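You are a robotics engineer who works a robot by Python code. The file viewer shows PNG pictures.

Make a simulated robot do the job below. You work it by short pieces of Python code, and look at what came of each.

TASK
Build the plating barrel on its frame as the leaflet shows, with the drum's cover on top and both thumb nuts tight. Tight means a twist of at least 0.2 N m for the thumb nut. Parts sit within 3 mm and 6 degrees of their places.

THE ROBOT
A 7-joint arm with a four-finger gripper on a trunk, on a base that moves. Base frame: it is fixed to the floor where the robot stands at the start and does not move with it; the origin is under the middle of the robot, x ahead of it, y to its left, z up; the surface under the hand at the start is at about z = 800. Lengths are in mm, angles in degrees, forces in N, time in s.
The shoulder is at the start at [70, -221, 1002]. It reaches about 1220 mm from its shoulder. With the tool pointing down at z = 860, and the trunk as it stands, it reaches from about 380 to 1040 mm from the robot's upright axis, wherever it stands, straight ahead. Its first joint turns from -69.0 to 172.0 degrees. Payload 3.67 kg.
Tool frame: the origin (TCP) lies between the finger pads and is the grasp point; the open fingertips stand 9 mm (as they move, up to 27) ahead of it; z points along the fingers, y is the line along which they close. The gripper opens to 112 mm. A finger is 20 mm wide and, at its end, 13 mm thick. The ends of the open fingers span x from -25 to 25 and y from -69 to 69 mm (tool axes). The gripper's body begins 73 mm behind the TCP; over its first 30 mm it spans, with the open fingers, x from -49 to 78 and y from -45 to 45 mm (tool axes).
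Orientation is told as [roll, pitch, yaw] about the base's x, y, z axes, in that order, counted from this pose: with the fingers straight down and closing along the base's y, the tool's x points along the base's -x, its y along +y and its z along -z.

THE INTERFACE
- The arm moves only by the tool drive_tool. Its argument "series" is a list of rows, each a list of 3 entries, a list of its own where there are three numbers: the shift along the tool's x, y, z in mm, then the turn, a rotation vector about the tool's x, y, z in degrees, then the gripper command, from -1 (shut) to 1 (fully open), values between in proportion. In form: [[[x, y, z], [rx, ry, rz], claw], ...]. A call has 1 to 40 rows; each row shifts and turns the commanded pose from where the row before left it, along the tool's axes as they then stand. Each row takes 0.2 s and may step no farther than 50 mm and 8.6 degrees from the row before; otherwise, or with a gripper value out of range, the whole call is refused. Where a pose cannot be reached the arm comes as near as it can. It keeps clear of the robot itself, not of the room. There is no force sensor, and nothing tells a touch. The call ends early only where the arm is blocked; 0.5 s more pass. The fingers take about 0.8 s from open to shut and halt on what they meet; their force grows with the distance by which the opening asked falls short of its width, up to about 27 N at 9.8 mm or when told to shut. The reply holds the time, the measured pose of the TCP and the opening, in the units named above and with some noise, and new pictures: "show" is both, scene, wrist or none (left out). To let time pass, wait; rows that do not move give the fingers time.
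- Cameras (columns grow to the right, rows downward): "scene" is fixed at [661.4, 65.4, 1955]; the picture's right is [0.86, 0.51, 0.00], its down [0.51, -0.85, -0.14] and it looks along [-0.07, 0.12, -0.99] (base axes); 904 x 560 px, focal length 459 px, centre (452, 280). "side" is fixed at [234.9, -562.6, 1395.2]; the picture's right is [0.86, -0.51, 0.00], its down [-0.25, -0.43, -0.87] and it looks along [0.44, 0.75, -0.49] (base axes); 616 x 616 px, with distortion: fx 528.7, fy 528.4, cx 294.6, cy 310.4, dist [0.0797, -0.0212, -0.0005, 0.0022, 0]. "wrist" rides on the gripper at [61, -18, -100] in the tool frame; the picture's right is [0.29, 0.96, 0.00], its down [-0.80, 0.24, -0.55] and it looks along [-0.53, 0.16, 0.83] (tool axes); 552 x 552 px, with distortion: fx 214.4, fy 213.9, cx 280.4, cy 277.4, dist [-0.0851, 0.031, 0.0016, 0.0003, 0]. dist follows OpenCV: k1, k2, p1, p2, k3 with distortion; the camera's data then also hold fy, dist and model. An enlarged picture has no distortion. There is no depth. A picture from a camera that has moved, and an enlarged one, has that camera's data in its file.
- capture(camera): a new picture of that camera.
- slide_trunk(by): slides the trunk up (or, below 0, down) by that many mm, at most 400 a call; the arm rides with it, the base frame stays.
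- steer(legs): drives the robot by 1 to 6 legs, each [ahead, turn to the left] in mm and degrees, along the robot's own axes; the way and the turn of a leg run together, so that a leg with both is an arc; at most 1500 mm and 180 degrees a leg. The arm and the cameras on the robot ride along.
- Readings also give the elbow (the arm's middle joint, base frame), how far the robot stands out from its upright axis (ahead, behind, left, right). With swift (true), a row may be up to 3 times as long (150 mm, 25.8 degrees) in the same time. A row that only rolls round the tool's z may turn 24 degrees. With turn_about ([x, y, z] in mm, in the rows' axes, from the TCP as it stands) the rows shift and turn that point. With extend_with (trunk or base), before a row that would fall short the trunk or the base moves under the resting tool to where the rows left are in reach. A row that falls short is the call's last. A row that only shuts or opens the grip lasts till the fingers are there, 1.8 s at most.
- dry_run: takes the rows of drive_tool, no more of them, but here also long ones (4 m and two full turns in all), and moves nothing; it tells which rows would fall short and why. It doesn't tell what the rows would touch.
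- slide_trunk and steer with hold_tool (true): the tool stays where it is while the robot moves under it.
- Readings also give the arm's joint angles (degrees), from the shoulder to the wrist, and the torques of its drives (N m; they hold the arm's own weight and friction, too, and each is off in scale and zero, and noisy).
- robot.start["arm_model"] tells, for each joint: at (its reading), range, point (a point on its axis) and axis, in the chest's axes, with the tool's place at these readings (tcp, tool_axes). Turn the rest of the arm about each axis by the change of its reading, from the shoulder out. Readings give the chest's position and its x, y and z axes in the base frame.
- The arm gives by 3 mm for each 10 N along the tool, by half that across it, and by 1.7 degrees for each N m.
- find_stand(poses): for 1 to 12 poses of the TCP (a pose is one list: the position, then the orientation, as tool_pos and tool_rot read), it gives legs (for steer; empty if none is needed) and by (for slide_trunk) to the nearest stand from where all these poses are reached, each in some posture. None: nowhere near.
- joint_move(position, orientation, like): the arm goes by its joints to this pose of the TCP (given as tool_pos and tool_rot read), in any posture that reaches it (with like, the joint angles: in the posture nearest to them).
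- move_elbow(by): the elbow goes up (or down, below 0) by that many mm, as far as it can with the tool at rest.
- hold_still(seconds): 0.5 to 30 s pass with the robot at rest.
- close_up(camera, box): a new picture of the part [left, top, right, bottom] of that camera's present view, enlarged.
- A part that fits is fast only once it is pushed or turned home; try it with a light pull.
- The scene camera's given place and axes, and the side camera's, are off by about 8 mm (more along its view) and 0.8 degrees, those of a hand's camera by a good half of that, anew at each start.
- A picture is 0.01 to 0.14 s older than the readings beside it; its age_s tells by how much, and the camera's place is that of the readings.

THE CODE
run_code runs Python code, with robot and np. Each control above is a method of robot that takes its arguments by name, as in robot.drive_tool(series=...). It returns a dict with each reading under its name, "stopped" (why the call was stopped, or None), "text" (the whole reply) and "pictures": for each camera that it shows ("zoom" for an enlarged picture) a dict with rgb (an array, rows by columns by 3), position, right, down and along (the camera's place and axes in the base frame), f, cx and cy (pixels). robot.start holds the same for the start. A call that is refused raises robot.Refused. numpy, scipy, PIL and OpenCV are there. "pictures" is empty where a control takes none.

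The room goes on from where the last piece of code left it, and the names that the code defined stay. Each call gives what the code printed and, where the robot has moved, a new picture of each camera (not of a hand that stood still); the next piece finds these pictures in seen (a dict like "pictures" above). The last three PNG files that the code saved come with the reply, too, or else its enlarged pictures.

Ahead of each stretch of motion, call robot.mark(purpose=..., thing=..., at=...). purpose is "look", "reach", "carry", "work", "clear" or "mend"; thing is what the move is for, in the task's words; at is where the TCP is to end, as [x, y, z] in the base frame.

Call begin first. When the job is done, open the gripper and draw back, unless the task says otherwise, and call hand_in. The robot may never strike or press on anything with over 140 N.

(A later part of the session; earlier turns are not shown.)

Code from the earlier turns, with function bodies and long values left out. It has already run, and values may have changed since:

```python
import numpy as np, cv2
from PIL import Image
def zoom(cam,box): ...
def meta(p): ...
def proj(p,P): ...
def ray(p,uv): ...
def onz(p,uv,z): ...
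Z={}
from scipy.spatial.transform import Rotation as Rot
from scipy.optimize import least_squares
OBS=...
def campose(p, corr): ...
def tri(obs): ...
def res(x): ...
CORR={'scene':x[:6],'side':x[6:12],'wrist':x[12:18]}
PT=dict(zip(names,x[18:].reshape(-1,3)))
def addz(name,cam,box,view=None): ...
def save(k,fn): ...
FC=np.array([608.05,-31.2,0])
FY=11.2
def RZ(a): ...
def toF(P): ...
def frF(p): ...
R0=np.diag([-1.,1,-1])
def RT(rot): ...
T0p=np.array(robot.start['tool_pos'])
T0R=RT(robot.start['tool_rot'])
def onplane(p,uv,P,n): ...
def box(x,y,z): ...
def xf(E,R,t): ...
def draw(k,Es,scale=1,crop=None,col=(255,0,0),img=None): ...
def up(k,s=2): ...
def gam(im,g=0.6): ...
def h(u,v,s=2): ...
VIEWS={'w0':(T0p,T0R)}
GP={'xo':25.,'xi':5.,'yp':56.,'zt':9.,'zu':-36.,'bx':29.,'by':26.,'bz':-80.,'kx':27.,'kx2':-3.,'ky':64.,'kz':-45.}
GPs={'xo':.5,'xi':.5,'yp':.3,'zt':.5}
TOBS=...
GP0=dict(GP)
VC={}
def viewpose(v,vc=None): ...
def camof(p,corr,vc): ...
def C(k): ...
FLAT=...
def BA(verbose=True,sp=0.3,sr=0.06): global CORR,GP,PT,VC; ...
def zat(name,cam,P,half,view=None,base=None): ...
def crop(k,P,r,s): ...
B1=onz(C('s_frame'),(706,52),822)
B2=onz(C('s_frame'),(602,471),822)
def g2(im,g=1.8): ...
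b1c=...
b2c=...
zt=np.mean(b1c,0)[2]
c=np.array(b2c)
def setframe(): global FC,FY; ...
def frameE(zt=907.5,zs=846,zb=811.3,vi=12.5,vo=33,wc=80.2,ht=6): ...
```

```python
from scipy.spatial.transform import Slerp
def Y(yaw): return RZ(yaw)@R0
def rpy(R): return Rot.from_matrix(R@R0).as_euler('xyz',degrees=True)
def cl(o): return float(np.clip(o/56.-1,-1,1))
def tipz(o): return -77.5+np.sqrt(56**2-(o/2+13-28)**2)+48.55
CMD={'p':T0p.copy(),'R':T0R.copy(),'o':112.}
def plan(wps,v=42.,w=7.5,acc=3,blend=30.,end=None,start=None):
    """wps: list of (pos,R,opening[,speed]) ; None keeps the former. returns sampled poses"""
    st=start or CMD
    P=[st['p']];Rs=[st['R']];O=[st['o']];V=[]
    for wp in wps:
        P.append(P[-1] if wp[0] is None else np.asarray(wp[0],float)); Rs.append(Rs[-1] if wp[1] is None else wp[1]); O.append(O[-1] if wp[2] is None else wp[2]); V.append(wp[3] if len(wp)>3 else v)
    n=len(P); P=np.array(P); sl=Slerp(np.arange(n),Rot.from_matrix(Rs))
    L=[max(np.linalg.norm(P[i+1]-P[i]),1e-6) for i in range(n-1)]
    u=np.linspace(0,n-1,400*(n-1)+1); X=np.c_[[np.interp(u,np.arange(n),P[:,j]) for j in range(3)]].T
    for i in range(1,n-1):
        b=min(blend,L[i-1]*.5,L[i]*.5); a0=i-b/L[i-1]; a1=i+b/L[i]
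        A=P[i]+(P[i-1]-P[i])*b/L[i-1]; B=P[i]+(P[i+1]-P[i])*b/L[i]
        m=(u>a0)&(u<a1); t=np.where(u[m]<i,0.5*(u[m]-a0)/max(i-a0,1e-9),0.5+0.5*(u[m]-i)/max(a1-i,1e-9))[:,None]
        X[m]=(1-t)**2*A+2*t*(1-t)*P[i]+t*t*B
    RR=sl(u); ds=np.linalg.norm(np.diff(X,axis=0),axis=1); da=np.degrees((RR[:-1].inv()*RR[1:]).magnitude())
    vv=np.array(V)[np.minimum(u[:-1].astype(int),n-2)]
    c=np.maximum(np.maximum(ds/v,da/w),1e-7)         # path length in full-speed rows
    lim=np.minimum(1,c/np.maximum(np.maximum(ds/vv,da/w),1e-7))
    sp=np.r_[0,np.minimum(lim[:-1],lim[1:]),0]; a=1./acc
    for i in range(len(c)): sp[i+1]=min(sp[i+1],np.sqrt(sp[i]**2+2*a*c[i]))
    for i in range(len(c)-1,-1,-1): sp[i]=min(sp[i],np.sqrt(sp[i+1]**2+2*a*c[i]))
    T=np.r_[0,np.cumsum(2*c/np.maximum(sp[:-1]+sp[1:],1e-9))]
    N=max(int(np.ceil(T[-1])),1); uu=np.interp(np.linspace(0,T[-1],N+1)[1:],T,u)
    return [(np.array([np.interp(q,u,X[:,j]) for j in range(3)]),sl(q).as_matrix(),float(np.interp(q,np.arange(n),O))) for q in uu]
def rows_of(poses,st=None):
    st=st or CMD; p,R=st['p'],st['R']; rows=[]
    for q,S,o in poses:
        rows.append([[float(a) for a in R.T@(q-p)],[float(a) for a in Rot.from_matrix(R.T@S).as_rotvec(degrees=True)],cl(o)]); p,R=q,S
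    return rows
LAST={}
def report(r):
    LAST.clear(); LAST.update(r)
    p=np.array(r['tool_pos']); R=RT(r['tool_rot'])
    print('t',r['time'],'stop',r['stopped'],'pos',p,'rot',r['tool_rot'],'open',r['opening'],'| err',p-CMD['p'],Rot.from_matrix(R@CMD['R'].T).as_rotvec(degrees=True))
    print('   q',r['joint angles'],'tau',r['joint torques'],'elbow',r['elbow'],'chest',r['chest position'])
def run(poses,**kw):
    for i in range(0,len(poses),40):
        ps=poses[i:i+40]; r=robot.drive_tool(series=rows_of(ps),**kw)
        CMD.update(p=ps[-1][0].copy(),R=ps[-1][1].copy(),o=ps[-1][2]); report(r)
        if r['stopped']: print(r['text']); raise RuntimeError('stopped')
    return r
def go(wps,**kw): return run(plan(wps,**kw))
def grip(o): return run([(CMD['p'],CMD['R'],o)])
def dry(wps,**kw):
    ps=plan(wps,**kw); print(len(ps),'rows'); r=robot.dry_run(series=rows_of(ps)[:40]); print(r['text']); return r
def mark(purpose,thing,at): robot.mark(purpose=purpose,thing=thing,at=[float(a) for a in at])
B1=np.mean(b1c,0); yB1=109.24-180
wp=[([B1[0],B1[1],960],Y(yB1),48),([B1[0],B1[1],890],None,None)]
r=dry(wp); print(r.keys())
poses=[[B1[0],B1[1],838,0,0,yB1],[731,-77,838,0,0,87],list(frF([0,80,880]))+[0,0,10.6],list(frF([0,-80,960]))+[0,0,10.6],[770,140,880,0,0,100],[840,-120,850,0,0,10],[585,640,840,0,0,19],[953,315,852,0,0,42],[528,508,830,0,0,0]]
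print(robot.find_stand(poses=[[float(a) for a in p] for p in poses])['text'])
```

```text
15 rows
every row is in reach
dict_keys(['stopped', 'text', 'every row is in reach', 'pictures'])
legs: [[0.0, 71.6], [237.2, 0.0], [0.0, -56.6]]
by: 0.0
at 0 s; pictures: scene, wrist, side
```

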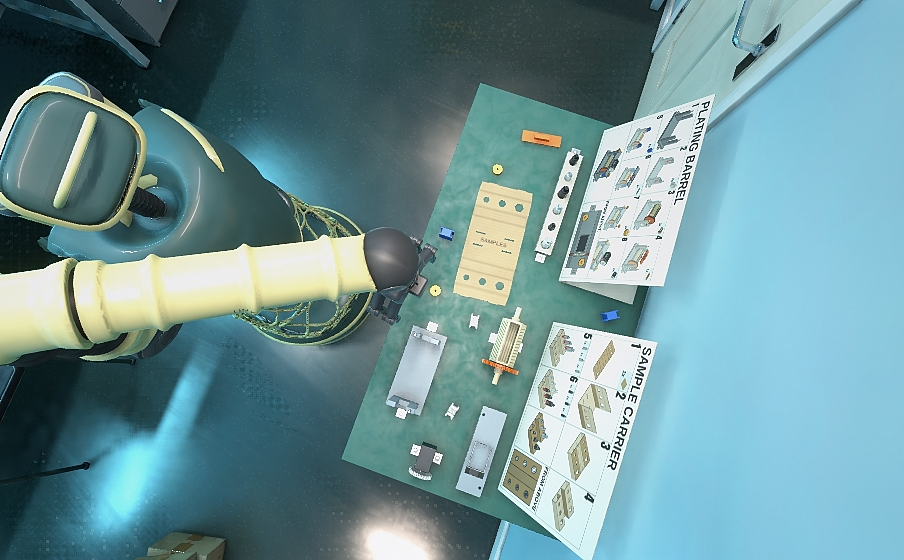

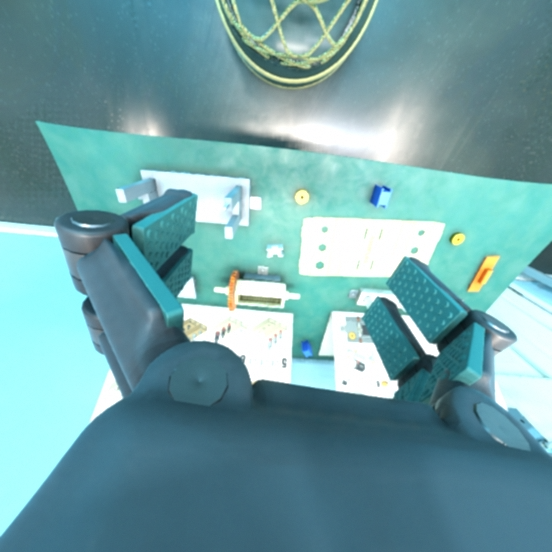

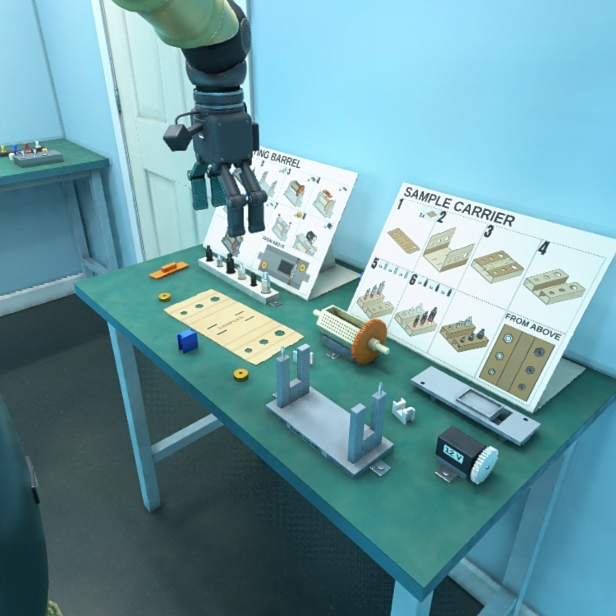

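```python
mark('reach','first white bearing',[B1[0],B1[1],837.5])
go(wp)
NV=[0]
def newview():
    NV[0]+=1; v='v%d'%NV[0]
    r=robot.capture(camera='wrist'); p=r['pictures']['wrist']; p['cam']='wrist'; p['view']=v; Z['W'+v]=p
    # tool pose that belongs to the camera's given place
    Rc=np.c_[p['right'],p['down'],p['along']]; U,_,Vt=np.linalg.svd(Rc); Rc=U@Vt
    R=Rc@RC_T.T; VIEWS[v]=(p['position']-R@PC_T,R)
    return v
W0=Z['W0']; Rc=np.c_[W0['right'],W0['down'],W0['along']]
print(T0R.T@Rc,T0R.T@(W0['position']-T0p))
r=robot.capture(camera='wrist'); print(r['text']); p=r['pictures']['wrist']
Rl=RT(LAST['tool_rot']); np.set_printoptions(precision=4)
print(T0R.T@Rc,T0R.T@(W0['position']-T0p))
print(Rl.T@np.c_[p['right'],p['down'],p['along']],Rl.T@(p['position']-LAST['tool_pos'])); np.set_printoptions(precision=2)
```

```text
t 3.5 stop None pos [671.  135.2 888.3] rot [-0.1, -0.1, -70.5] open 47.7 | err [ 0.14 -0.58 -1.7 ] [-0.13  0.06  0.26]
   q [146.9, -12.1, 30.5, 98.7, -9.8, -47.5, 109.1] tau [31.69, 16.22, 5.42, -13.47, 0.1, 0.44, -0.54] elbow [370.2, -93.0, 1411.9] chest [0.3, -0.7, 1003.2]
[[ 0.29 -0.8  -0.53]
 [ 0.96  0.24  0.16]
 [-0.   -0.55  0.83]] [ 60.53 -17.1  -99.01]
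taken
[[ 0.2888 -0.798  -0.529 ]
 [ 0.9573  0.2407  0.1596]
 [-0.     -0.5526  0.8335]] [ 60.5273 -17.1    -99.0058]
[[ 0.287  -0.7977 -0.5305]
 [ 0.9579  0.2382  0.1601]
 [-0.0015 -0.5541  0.8323]] [  62.3365  -17.9263 -100.0778]
at 4 s; pictures: scene, wrist, side
```

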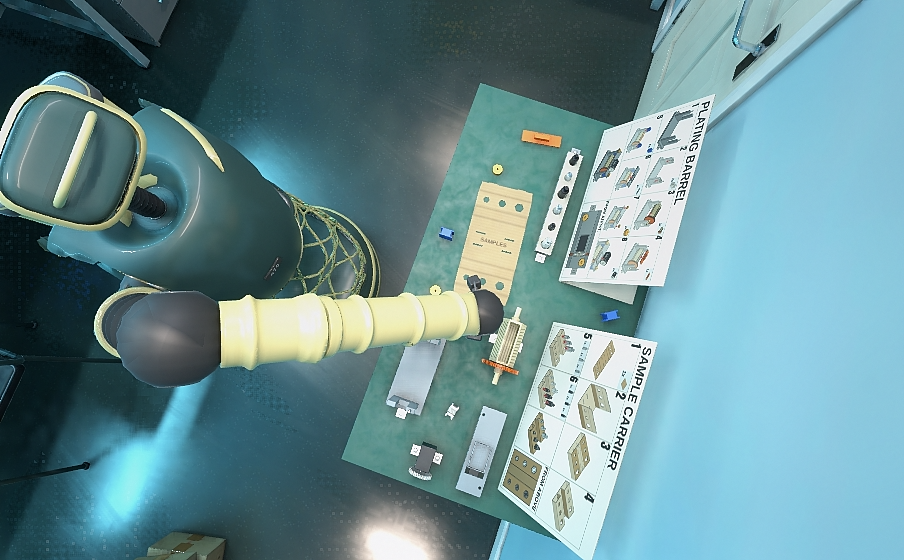

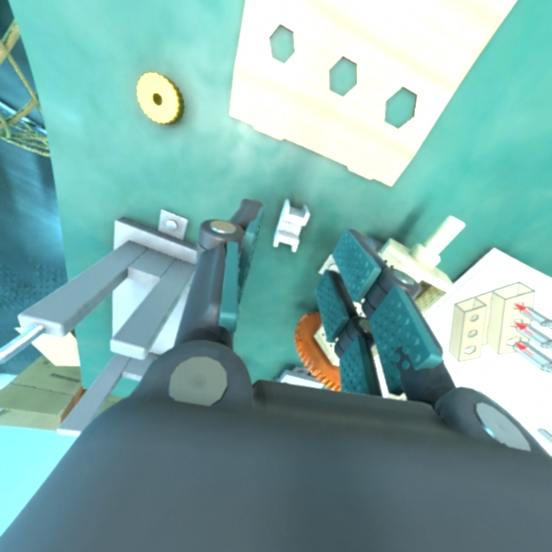

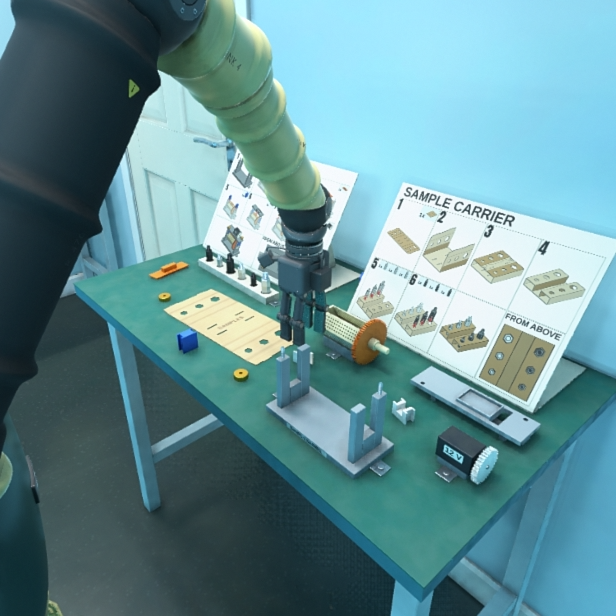

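```python
np.set_printoptions(precision=4)
for i in range(5):
    r=robot.capture(camera='wrist'); p=r['pictures']['wrist']; print(list(r.keys()),p['position'],p['right'],p['along'],p['age_s'])
for i in range(3):
    p=zoom('wrist',[200,200,300,300]); print(p['position'],p['right'],p['along'])
print(meta(seen['wrist']))
print([a for a in dir(robot) if not a.startswith('_')])
np.set_printoptions(precision=2)
```

```text
['stopped', 'text', 'taken', 'pictures'] [633.4 188.2 988.3] [ 0.8071  0.5903 -0.0007] [ 0.3271 -0.4485 -0.8317] 0.036
['stopped', 'text', 'taken', 'pictures'] [633.4 188.2 988.3] [ 0.8071  0.5903 -0.0007] [ 0.3271 -0.4485 -0.8317] 0.036
['stopped', 'text', 'taken', 'pictures'] [633.4 188.2 988.3] [ 0.8071  0.5903 -0.0007] [ 0.3271 -0.4485 -0.8317] 0.036
['stopped', 'text', 'taken', 'pictures'] [633.4 188.2 988.3] [ 0.8071  0.5903 -0.0007] [ 0.3271 -0.4485 -0.8317] 0.036
['stopped', 'text', 'taken', 'pictures'] [633.4 188.2 988.3] [ 0.8071  0.5903 -0.0007] [ 0.3271 -0.4485 -0.8317] 0.036
[633.4 188.2 988.3] [ 0.8071  0.5903 -0.0007] [ 0.3271 -0.4485 -0.8317]
[633.4 188.2 988.3] [ 0.8071  0.5903 -0.0007] [ 0.3271 -0.4485 -0.8317]
[633.4 188.2 988.3] [ 0.8071  0.5903 -0.0007] [ 0.3271 -0.4485 -0.8317]
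{'position': array([633.4, 188.2, 988.3]), 'right': array([ 0.8071,  0.5903, -0.0007]), 'down': array([ 0.4914, -0.6712,  0.5551]), 'along': array([ 0.3271, -0.4485, -0.8317]), 'f': 214.4, 'cx': 280.4, 'cy': 277.4, 'fy': 213.9, 'dist': array([-0.0851,  0.031 ,  0.0016,  0.0003,  0.    ]), 'model': 'radial', 'age_s': 0.036}
['Refused', 'start']
at 4 s; pictures: 048_zoom.png, 049_zoom.png, 050_zoom.png
```

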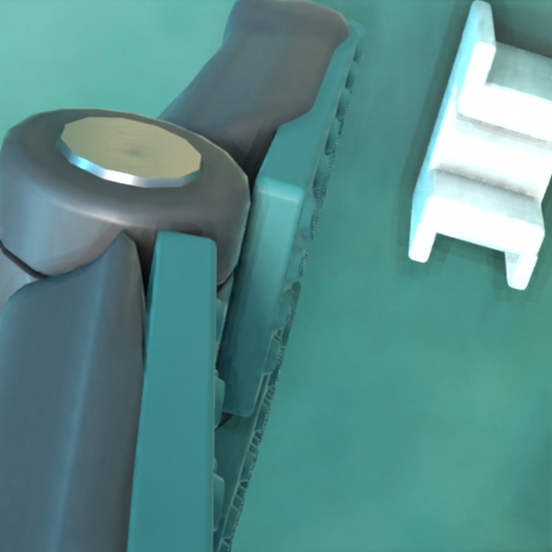

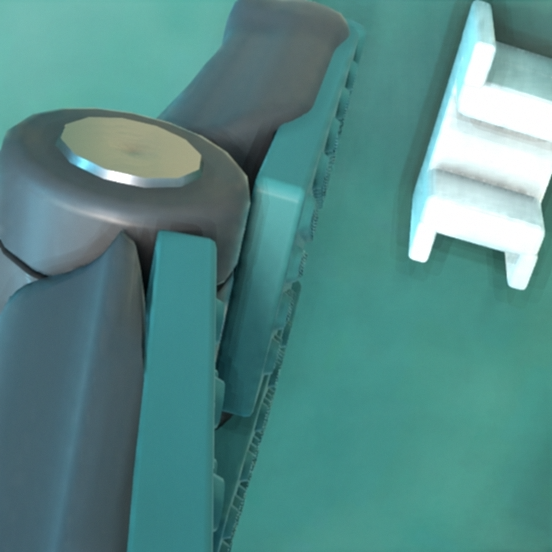

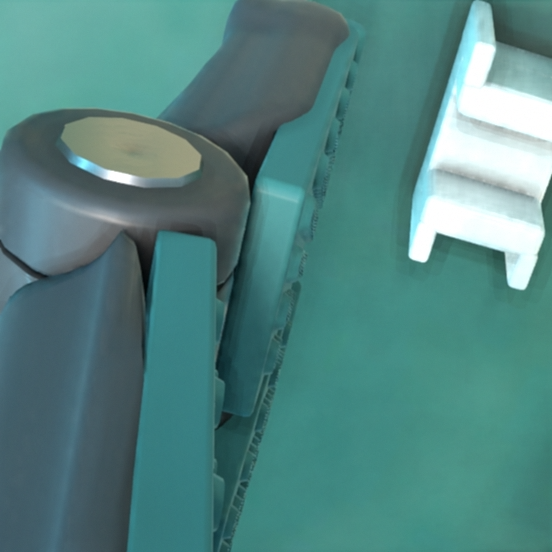

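```python
PC_T=np.array([61.1,-18.3,-99.8])
a=np.array([-0.529,0.1596,0.8335]);a/=np.linalg.norm(a); rr=np.array([0.2888,0.9574,0]);rr-=a*(a@rr);rr/=np.linalg.norm(rr); RC_T=np.c_[rr,np.cross(a,rr),a]
W0=Z['W0']; Rc=np.c_[W0['right'],W0['down'],W0['along']];U,_,Vt=np.linalg.svd(Rc); R=U@Vt@RC_T.T; VIEWS['w0']=(W0['position']-R@PC_T,R); print(VIEWS['w0'][0],rpy(R))
v=newview(); print(v,VIEWS[v][0],rpy(VIEWS[v][1]))
def wz(v,name,P,half=46):
    k=v+'_'+name; zat(k,'wrist',P,half,v,Z['W'+v]); return k
def ortho(k,P,r,res=0.2,ax=None):
    n=int(r/res); g=np.arange(-n,n+1)*res; xx,yy=np.meshgrid(g,g)
    e1,e2=ax if ax is not None else (RZ(FY)@[0,-1,0],RZ(FY)@[-1,0,0])
    Q=np.asarray(P)+xx[...,None]*e1+yy[...,None]*e2
    p=C(k); uv=proj(p,Q.reshape(-1,3)).reshape(*xx.shape,2).astype(np.float32)
    return cv2.remap(p['rgb'],uv[...,0],uv[...,1],cv2.INTER_CUBIC),e1,e2
def feat(im):
    g=cv2.GaussianBlur(im.astype(np.float32),(0,0),1.6)
    return np.sqrt((cv2.Sobel(g,cv2.CV_32F,1,0)**2+cv2.Sobel(g,cv2.CV_32F,0,1)**2).sum(2))**0.7
def match(n,kref,k,r=10,s=5,res=0.15):
    Pr=onz(C(kref),OBS[n][kref],PT[n][2])
    A,e1,e2=ortho(kref,Pr,r,res);B,_,_=ortho(k,Pr,r+s,res)
    m=cv2.matchTemplate(feat(B),feat(A),cv2.TM_CCOEFF_NORMED); j,i=np.unravel_index(m.argmax(),m.shape)
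    def sub(a,b,c): return 0.5*(a-c)/(a-2*b+c)
    if min(i,j)==0 or max(i,j)==m.shape[0]-1: return None,0,A,B,np.zeros(2)
    d=np.array([i+sub(*m[j,i-1:i+2]),j+sub(*m[j-1:j+2,i])])-(m.shape[0]-1)/2
    Q=Pr+d[0]*res*e1+d[1]*res*e2; B2_,_,_=ortho(k,Q,r,res)
    return tuple(proj(C(k),Q)[0]),m.max(),A,B2_,d*res
def autom(v,items,add=True,fn='m.png',thr=0.5):
    ims=[]
    for n,kref,r in items:
        k=wz(v,n,PT[n]); uv,sc,A,B,d=match(n,kref,k,r)
        print(n,round(float(sc),2),d)
        ims.append(np.vstack([cv2.resize(A,(180,180)),cv2.resize(B,(180,180))]))
        if add and uv is not None and sc>thr: OBS[n][k]=uv
    Image.fromarray(np.hstack(ims)).save(fn)
autom(v,[('hex1','s_blue',12),('hex2','s_blue',14),('hex3','s_blue',16),('card2','s_blue',8),('card3','s_drum',8),('nut1','s_blue',6),('tabL','s_frame',6),('F_nl','s_frame',6),('leafB','s_drum',8)])
k=wz(v,'B1',B1,40); k2=wz(v,'post',frF([0,80,900]),90)
Image.fromarray(np.hstack([g2(up(k,1.5)),up(k2,1.5)])).save('a.png')
```

```text
[ 526.08  115.   1130.81] [-0.  -0.1  0. ]
v1 [671.07 136.35 888.7 ] [  0.01  -0.18 -70.61]
hex1 0.95 [-0.03  0.15]
hex2 0.95 [-0.07  0.19]
hex3 0.95 [-0.11  0.17]
card2 0.97 [-0.01  0.14]
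card3 0.97 [-0.09 -0.01]
nut1 0.96 [-0.1  -0.08]
tabL 0.53 [-0.32 -0.04]
F_nl 0.9 [-0.47 -0.12]
leafB 0.76 [ 0.22 -0.81]
at 4 s; pictures: m.png, a.png
```

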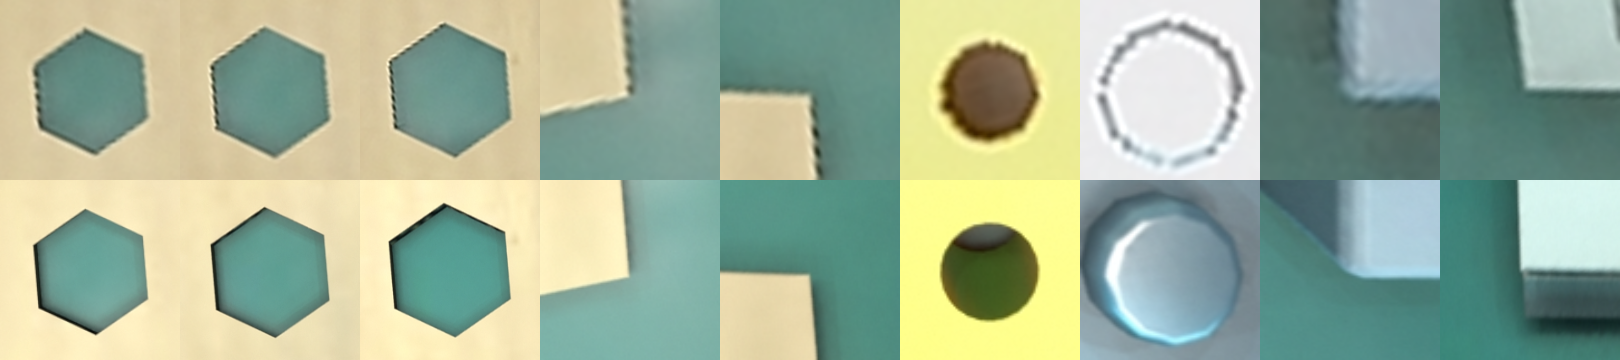

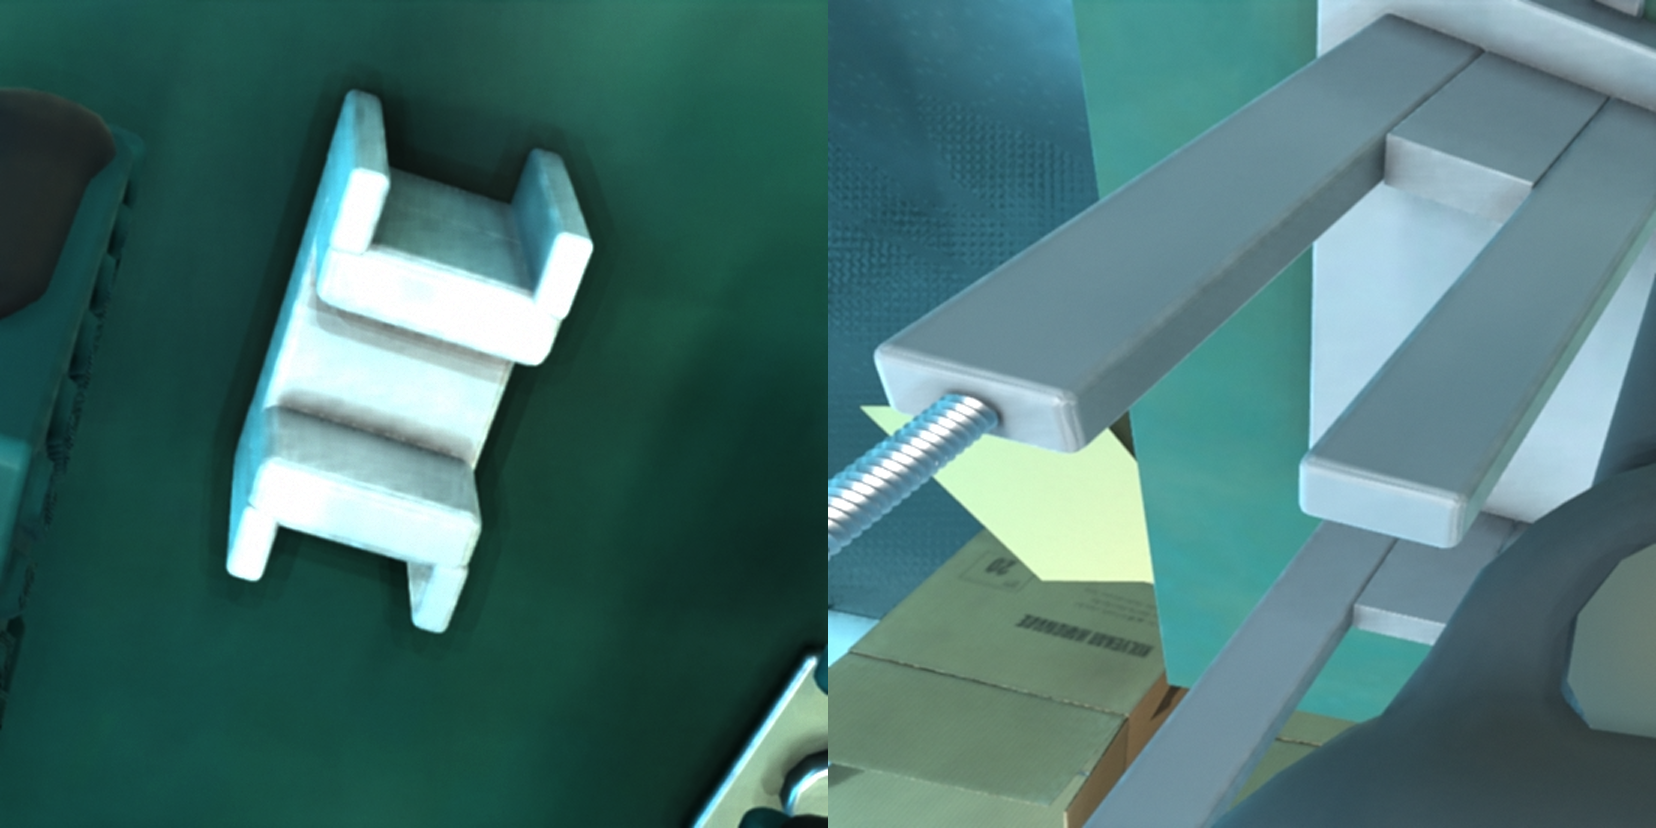

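```python
for n in ['tabL','leafB']: OBS[n].pop(v+'_'+n,None)
OBS['dr1'].pop('w_mid')
BA(); setframe()
def Hblock(h,slot=False):
    E=[]
    for s in (-1,1):
        for t in (-1,1): E+=box((s*12.1,s*17),(t*6.4,t*9.4),(0,h))
    if slot:
        for s in (-1,1): E+=box((s*6.3,s*12.1),(-9.4,9.4),(10,h))
        E+=box((-12.1,12.1),(-9.4,9.4),(0,10))
    else: E+=box((-12.1,12.1),(-9.4,9.4),(0,h))
    return E
def padsE(o):
    E=[]
    for sx in (-1,1):
        for sy in (-1,1): E+=box((5*sx,25*sx),(o/2*sy,(o/2+4)*sy),(tipz(o)-45.3,tipz(o)))
    return E
b1c=[tri({'s_B1':a,'w_B1':(b[0]-904,b[1]),v+'_B1':h(*c,1.5)}) for a,b,c in [((416,177),(1289,233),(355,165)),((520,197),(1293,340),(596,237)),((486,386),(1073,349),(446,636)),((381,366),(1065,239),(224,574))]]
c=np.array(b1c); print(c,c.mean(0)); d=c[0]-c[3]+c[1]-c[2]; yB1=np.degrees(np.arctan2(d[1],d[0]))-180; B1=c.mean(0); print(yB1)
tp,tR=viewpose(v)
k3=wz(v,'hand',B1,100); zat(v+'_side','side',tp,45)
Es=xf(Hblock(23,True),RZ(yB1),B1-[0,0,23])+xf(padsE(47.8),tR,tp)
Image.fromarray(np.hstack([draw(k3,Es,2),draw(v+'_side',Es+frameE(),2)[:1104]])).save('a.png')
Image.fromarray(np.hstack([draw(k,Es,1.5),draw(k2,frameE(vo=32.5,wc=80),1.5)])).save('b.png')
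```

```text
{'scene': array([-0.73, -0.75,  3.33, -0.39, -0.36,  1.05]), 'side': array([-4.67,  0.41,  4.02, -0.57,  0.48,  0.2 ]), 'wrist': array([-7.51, -1.38,  5.33, -0.22, -0.34,  0.17])}
{'xo': 24.94, 'xi': 5.04, 'yp': 56.49, 'zt': 8.86, 'zu': -36.53, 'bx': 26.3, 'by': 28.0, 'bz': -77.88, 'kx': 26.25, 'kx2': -3.88, 'ky': 69.11, 'kz': -39.98}
{'w0': array([ 0.12, -0.22,  0.03,  0.01, -0.08,  0.02]), 'v1': array([-0.1 ,  0.2 , -0.02,  0.01,  0.01, -0.02])}
tool res [1.9, 3.5, 0.5, 2.1, 10.9, 1.7, 2.7, 0.9, 3.0, 2.7, 4.6, 0.5, 5.4, 1.0, 1.2, 1.1, 0.8, 2.3, 0.7, 0.9, 0.6, 0.8, 0.2, 0.6, 1.3, 1.4, 1.7]
  big F_nl {'s_frame': 0.4, 'd_frame': 1.9, 'w_frame': 1.0, 'w_mid': 2.2, 'v1_F_nl': 0.1}
[608.28 -36.49   0.  ] 10.546832139322674
[[657.22 149.21 824.5 ]
 [674.89 155.28 823.71]
 [686.07 123.15 823.92]
 [668.22 117.09 823.88]] [671.6  136.18 824.  ]
-70.96578891336489
at 4 s; pictures: b.png
```

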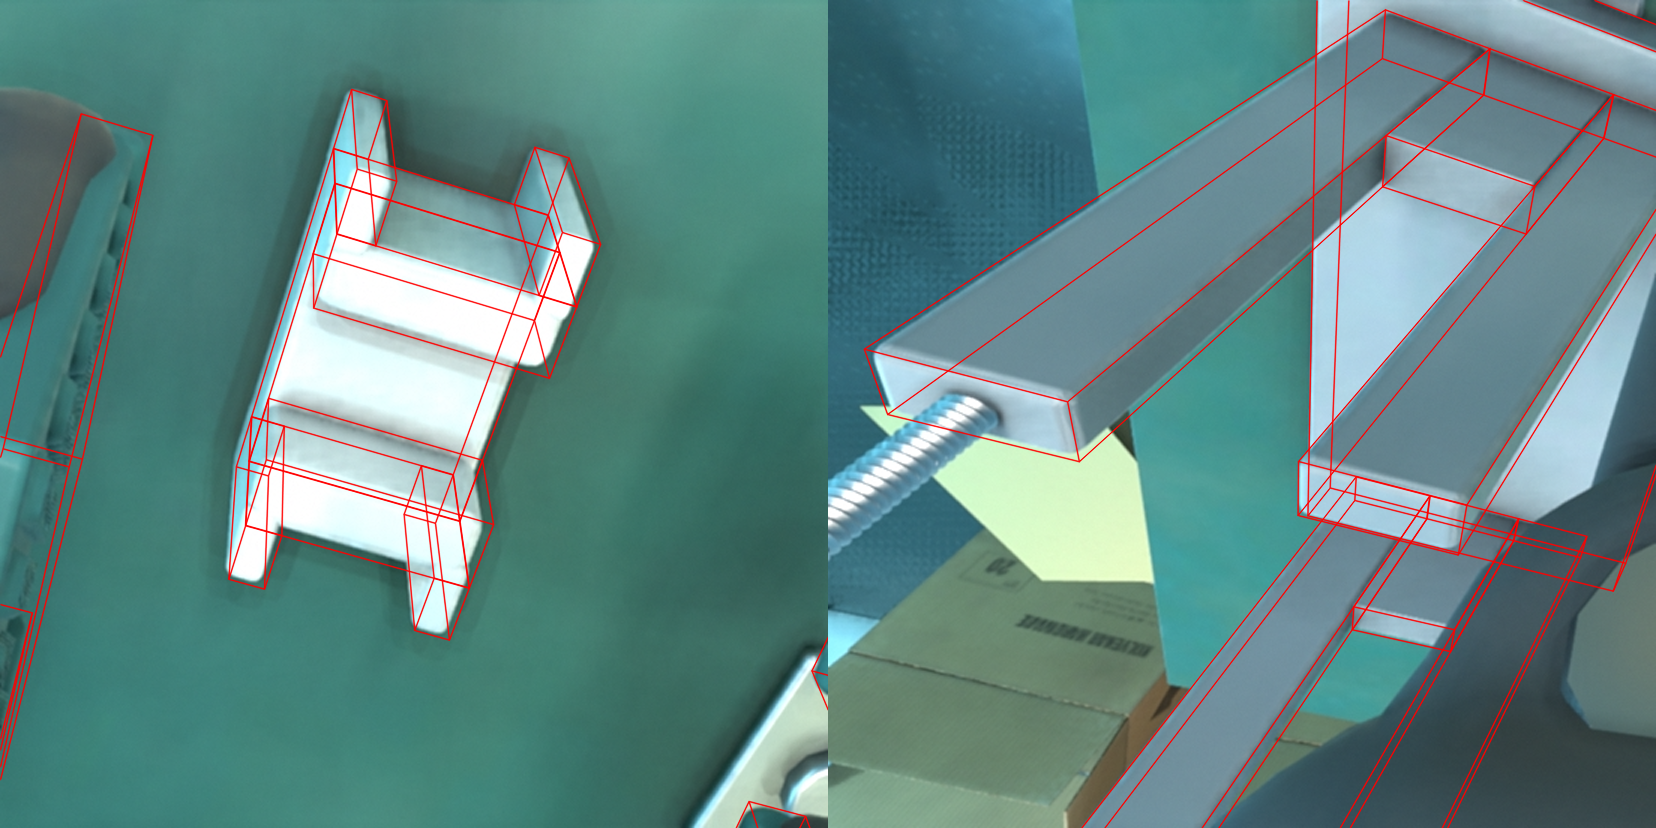

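View /workdir/runs/start0/a.png

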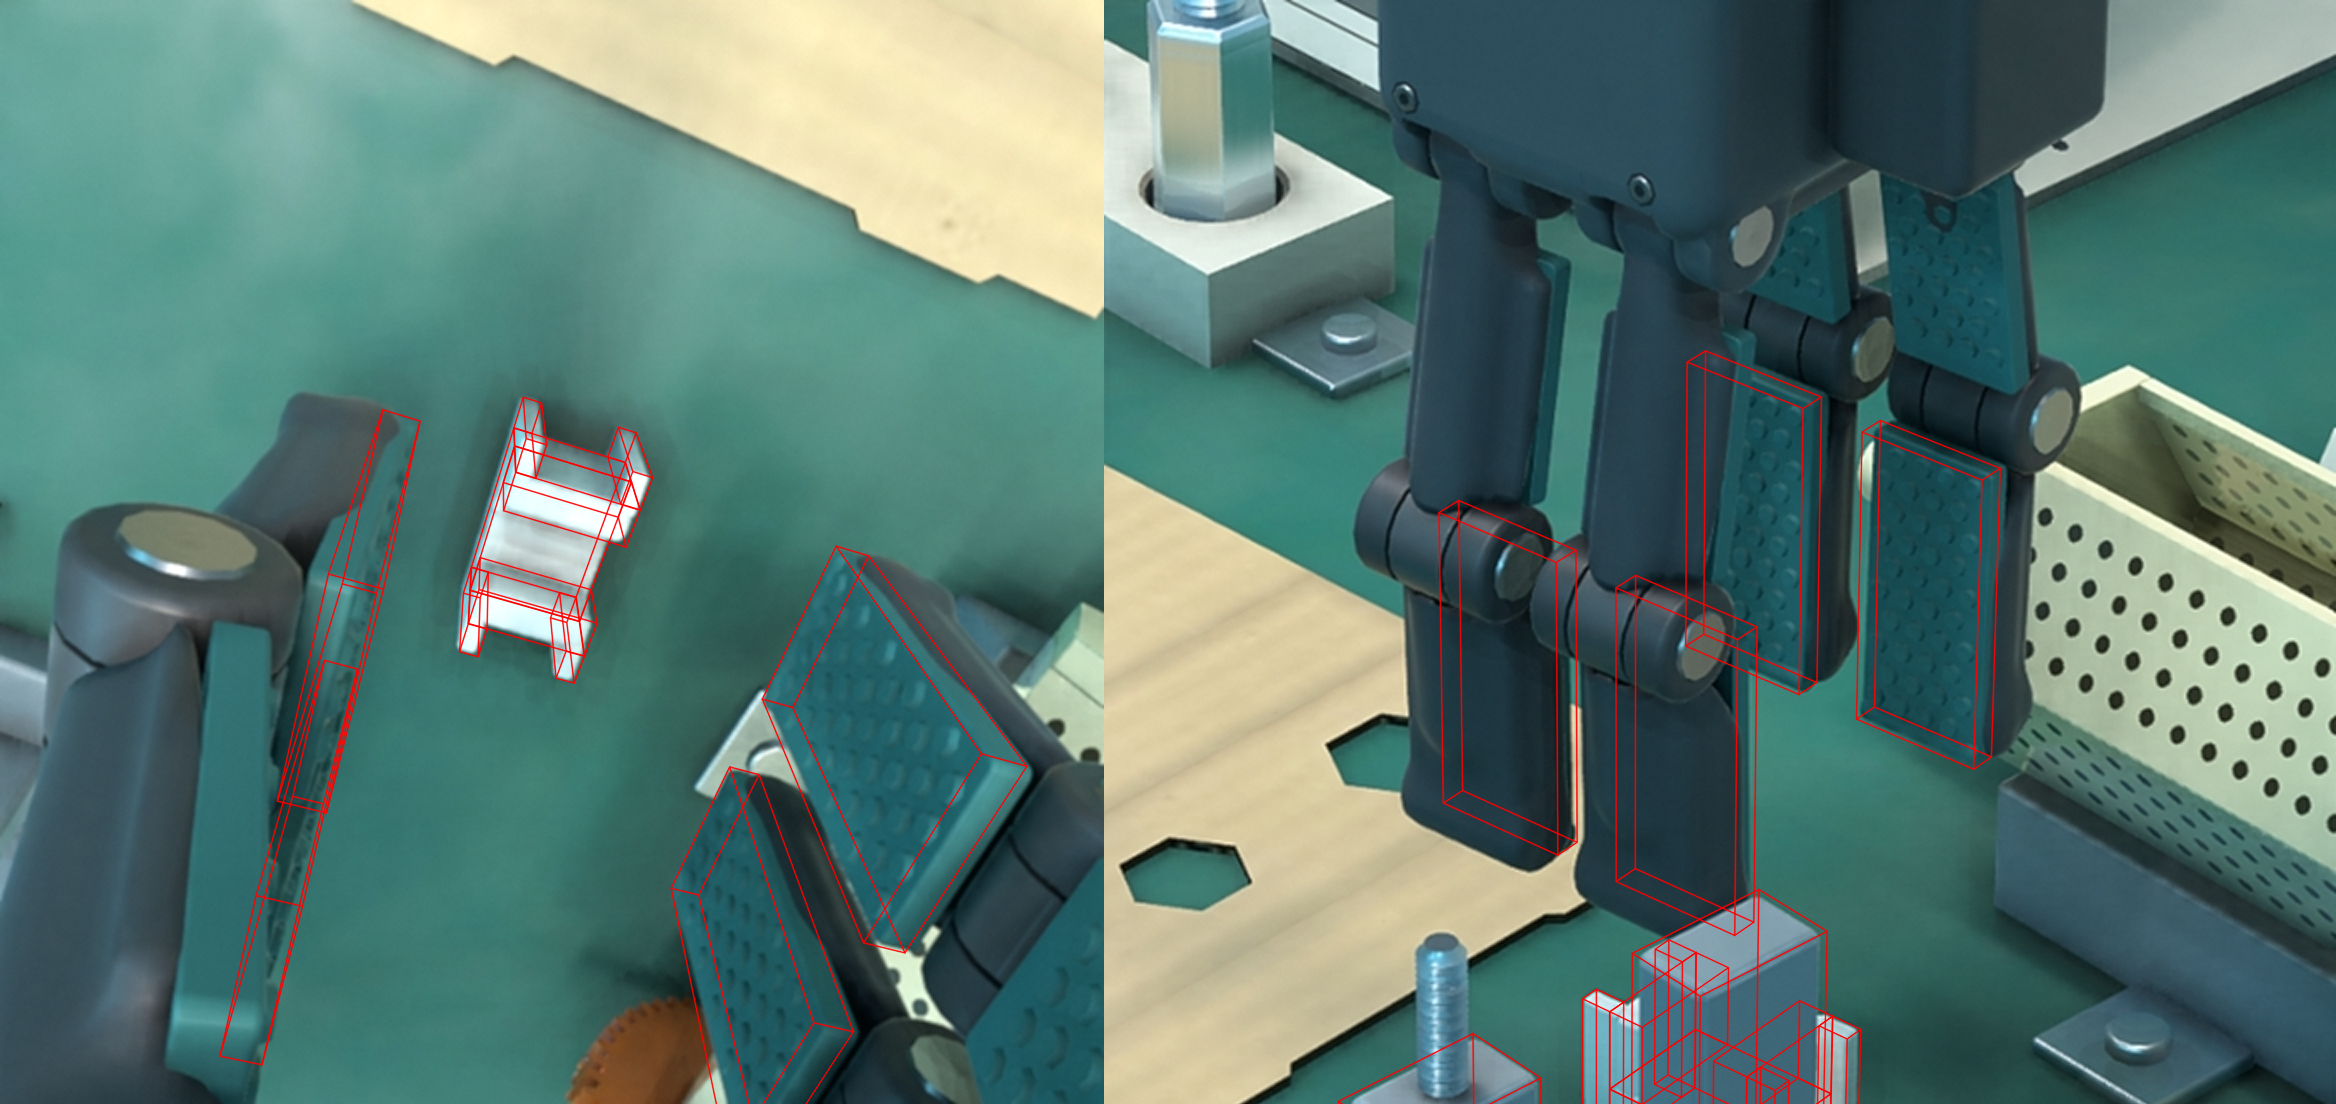

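```python
def sync(v):
    p,R=viewpose(v); CMD['p']=p.copy(); CMD['R']=R.copy()
sync(v)
go([([B1[0],B1[1],837.3],Y(yB1),34)],v=30)
grip(0)
v=newview(); tp,tR=viewpose(v); print(v,tp,rpy(tR))
k3=wz(v,'hand',B1,70); zat(v+'_side','side',tp,35)
Es=xf(Hblock(23,True),RZ(yB1),B1-[0,0,23])+xf(padsE(18.8),tR,tp)
Image.fromarray(np.hstack([up(k3,1.6),draw(k3,Es,1.6)])).save('a.png')
```

```text
t 5.5 stop None pos [670.1 136.2 837. ] rot [0.0, 0.0, -71.0] open 34.3 | err [-1.5   0.02 -0.3 ] [ 0.   -0.   -0.03]
   q [143.6, -13.6, 29.3, 99.6, -10.5, -43.0, 110.0] tau [32.35, 16.59, 5.33, -13.11, 0.16, 0.29, -0.55] elbow [393.5, -79.1, 1386.0] chest [0.5, -1.0, 1002.5]
t 6.3 stop None pos [670.4 136.  836.6] rot [-0.1, 0.0, -71.0] open 18.4 | err [-1.2  -0.18 -0.7 ] [-0.03  0.09 -0.03]
   q [143.5, -13.6, 29.2, 99.6, -10.5, -43.0, 110.0] tau [32.89, 16.23, 5.64, -12.87, 0.15, 0.33, -0.51] elbow [395.4, -83.9, 1385.0] chest [0.5, -1.0, 1002.5]
v2 [671.59 137.51 836.4 ] [ -0.06  -0.2  -71.03]
at 6 s; pictures: scene, wrist, side, a.png
```

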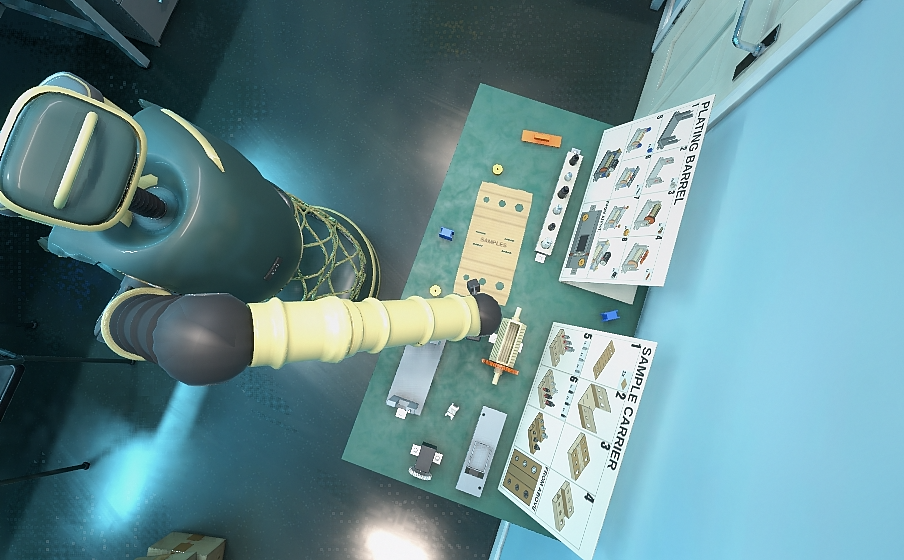

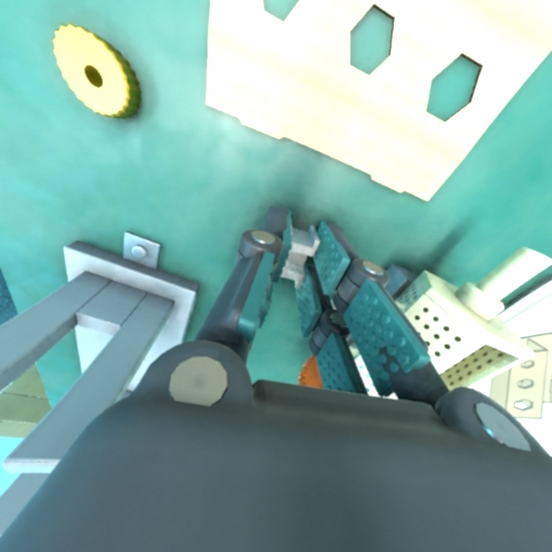

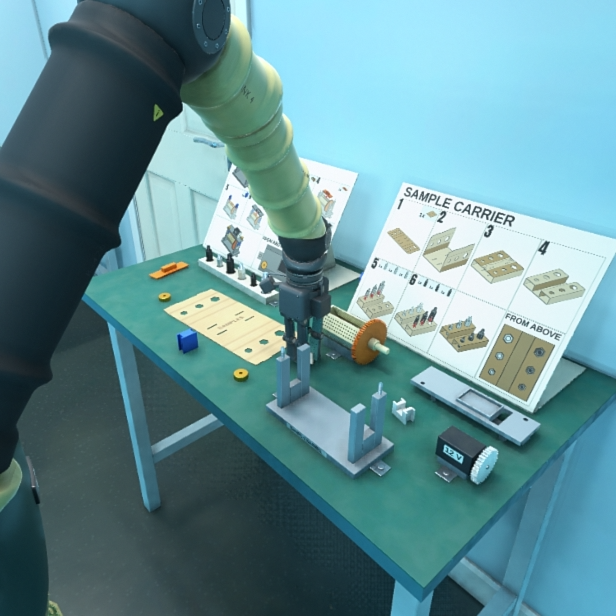

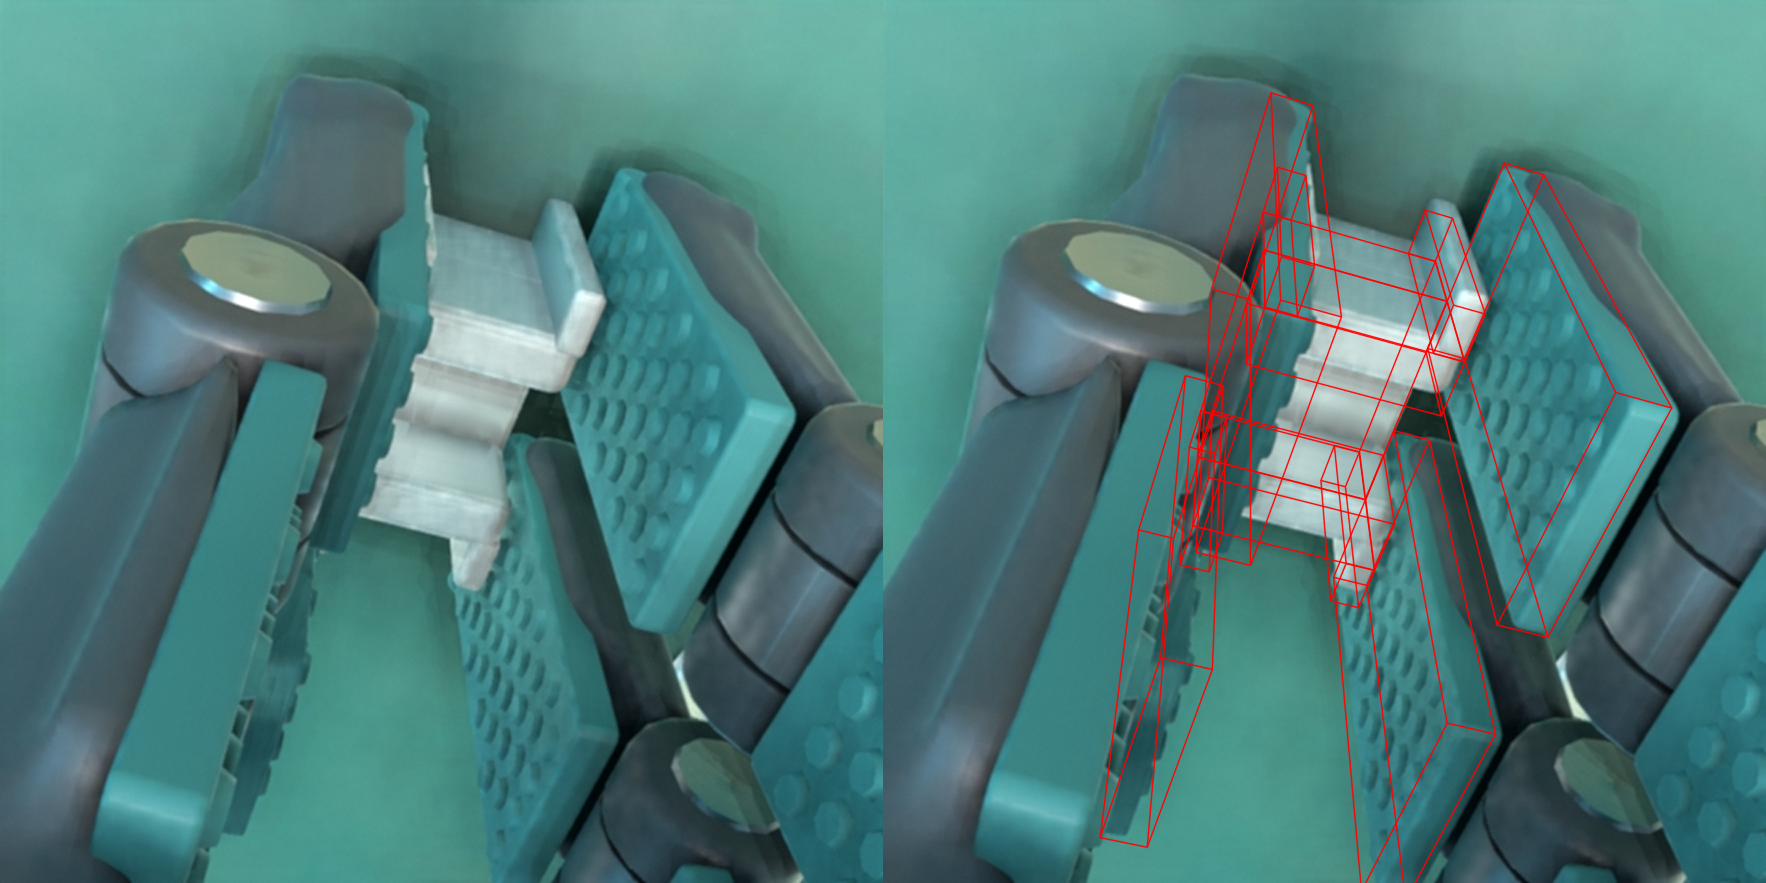

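```python
autom(v,[('hex2','s_blue',14),('hex3','s_blue',16),('card2','s_blue',8),('card3','s_drum',8),('nut1','s_blue',6),('F_nl','s_frame',6),('F_fl','s_frame',6)])
BA(sp=0.7,sr=0.1); setframe()
for a in VIEWS: print(a,viewpose(a)[0],rpy(viewpose(a)[1]))
```

```text
hex2 0.66 [-1.   -0.02]
hex3 0.67 [-0.97  0.23]
card2 0.96 [-1.36 -0.4 ]
card3 0.97 [-1.22  0.31]
nut1 0.97 [-1.56 -0.94]
F_nl 0.89 [-2.43 -0.79]
F_fl 0.73 [-2.32 -1.3 ]
{'scene': array([-0.01, -0.24,  2.14, -0.35, -0.37,  0.92]), 'side': array([-2.64,  1.11,  3.42, -0.53,  0.35,  0.16]), 'wrist': array([-7.76, -1.12,  5.62, -0.09, -0.21,  0.16])}
{'xo': 24.86, 'xi': 5.04, 'yp': 56.36, 'zt': 8.86, 'zu': -36.5, 'bx': 25.94, 'by': 28.05, 'bz': -77.75, 'kx': 26.02, 'kx2': -4.13, 'ky': 69.42, 'kz': -39.85}
{'w0': array([ 0.11, -0.22,  0.04,  0.  , -0.23,  0.07]), 'v1': array([-0.15,  0.9 , -0.35, -0.01, -0.02, -0.04]), 'v2': array([ 0.08, -0.58,  0.35,  0.04,  0.03,  0.01])}
tool res [2.1, 4.0, 0.8, 2.4, 10.5, 1.1, 2.2, 0.7, 2.6, 3.2, 4.1, 0.3, 5.4, 1.6, 1.4, 1.5, 0.9, 2.0, 0.4, 0.6, 0.4, 0.9, 0.4, 0.6, 1.4, 1.2, 1.7]
  big F_nl {'s_frame': 0.8, 'd_frame': 2.6, 'w_frame': 0.4, 'w_mid': 1.5, 'v1_F_nl': 0.3, 'v2_F_nl': 0.3}
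  big card3 {'s_drum': 0.4, 'w_mid': 1.9, 'd_drum': 2.1, 'w_blue2': 0.2, 'v1_card3': 0.1, 'v2_card3': 0.2}
[608.95 -36.21   0.  ] 10.60618934608739
w0 [ 526.19  114.78 1130.85] [ 0.   -0.33  0.07]
v1 [670.91 137.25 888.35] [  0.02  -0.2  -70.65]
v2 [671.67 136.93 836.75] [ -0.07  -0.15 -71.01]
at 6 s; pictures: m.png
```

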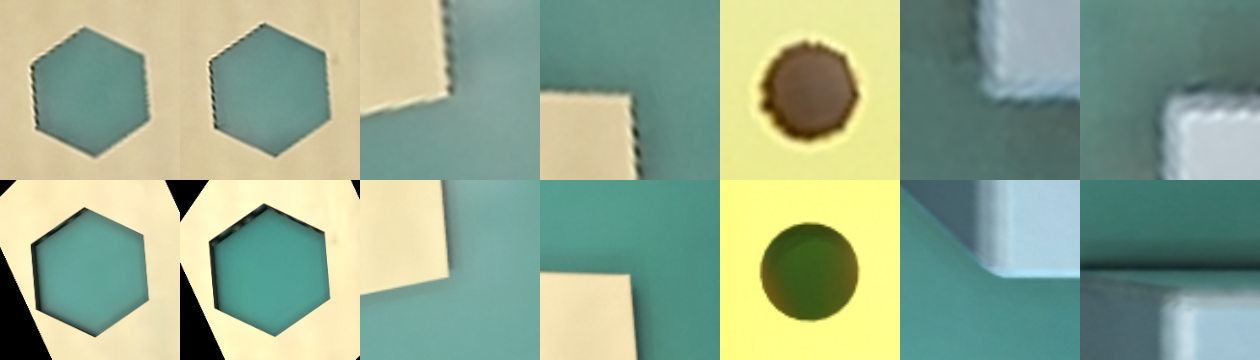

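```python
OFF=viewpose('v2')[0]-CMD['p']; print(OFF); CMD['p']=CMD['p']+OFF
T=frF([0,80,947.5])
mark('carry','first white bearing to the left slot',frF([0,80,881.5]))
go([([670,134,915],None,None),([T[0]+12,T[1]+15,992],Y(FY-6),None),([T[0],T[1],978],Y(FY),None,25),(T,None,None,16)],blend=25)
v=newview(); tp,tR=viewpose(v); print(v,tp,rpy(tR))
k3=wz(v,'hand',frF([0,80,905]),70); zat(v+'_side','side',frF([0,80,915]),30)
Image.fromarray(np.hstack([up(k3,1.6),cv2.resize(Z[v+'_side']['rgb'],(883,883),interpolation=cv2.INTER_CUBIC)])).save('a.png')
```

```text
[ 0.07  0.75 -0.55]
t 10.4 stop None pos [592.9  39.6 947.7] rot [0.3, 0.1, 10.6] open 18.4 | err [-1.32 -2.82  0.2 ] [ 0.28  0.15 -0.01]
   q [147.3, 12.0, 44.3, 113.8, -37.6, -54.8, 49.2] tau [28.93, 4.56, 12.08, -12.49, 0.13, 0.33, -0.51] elbow [369.5, -303.1, 1420.5] chest [0.5, -1.0, 1003.3]
v3 [594.23  41.05 948.33] [ 0.28  0.05 10.56]
at 10 s; pictures: scene, wrist, side, a.png
```

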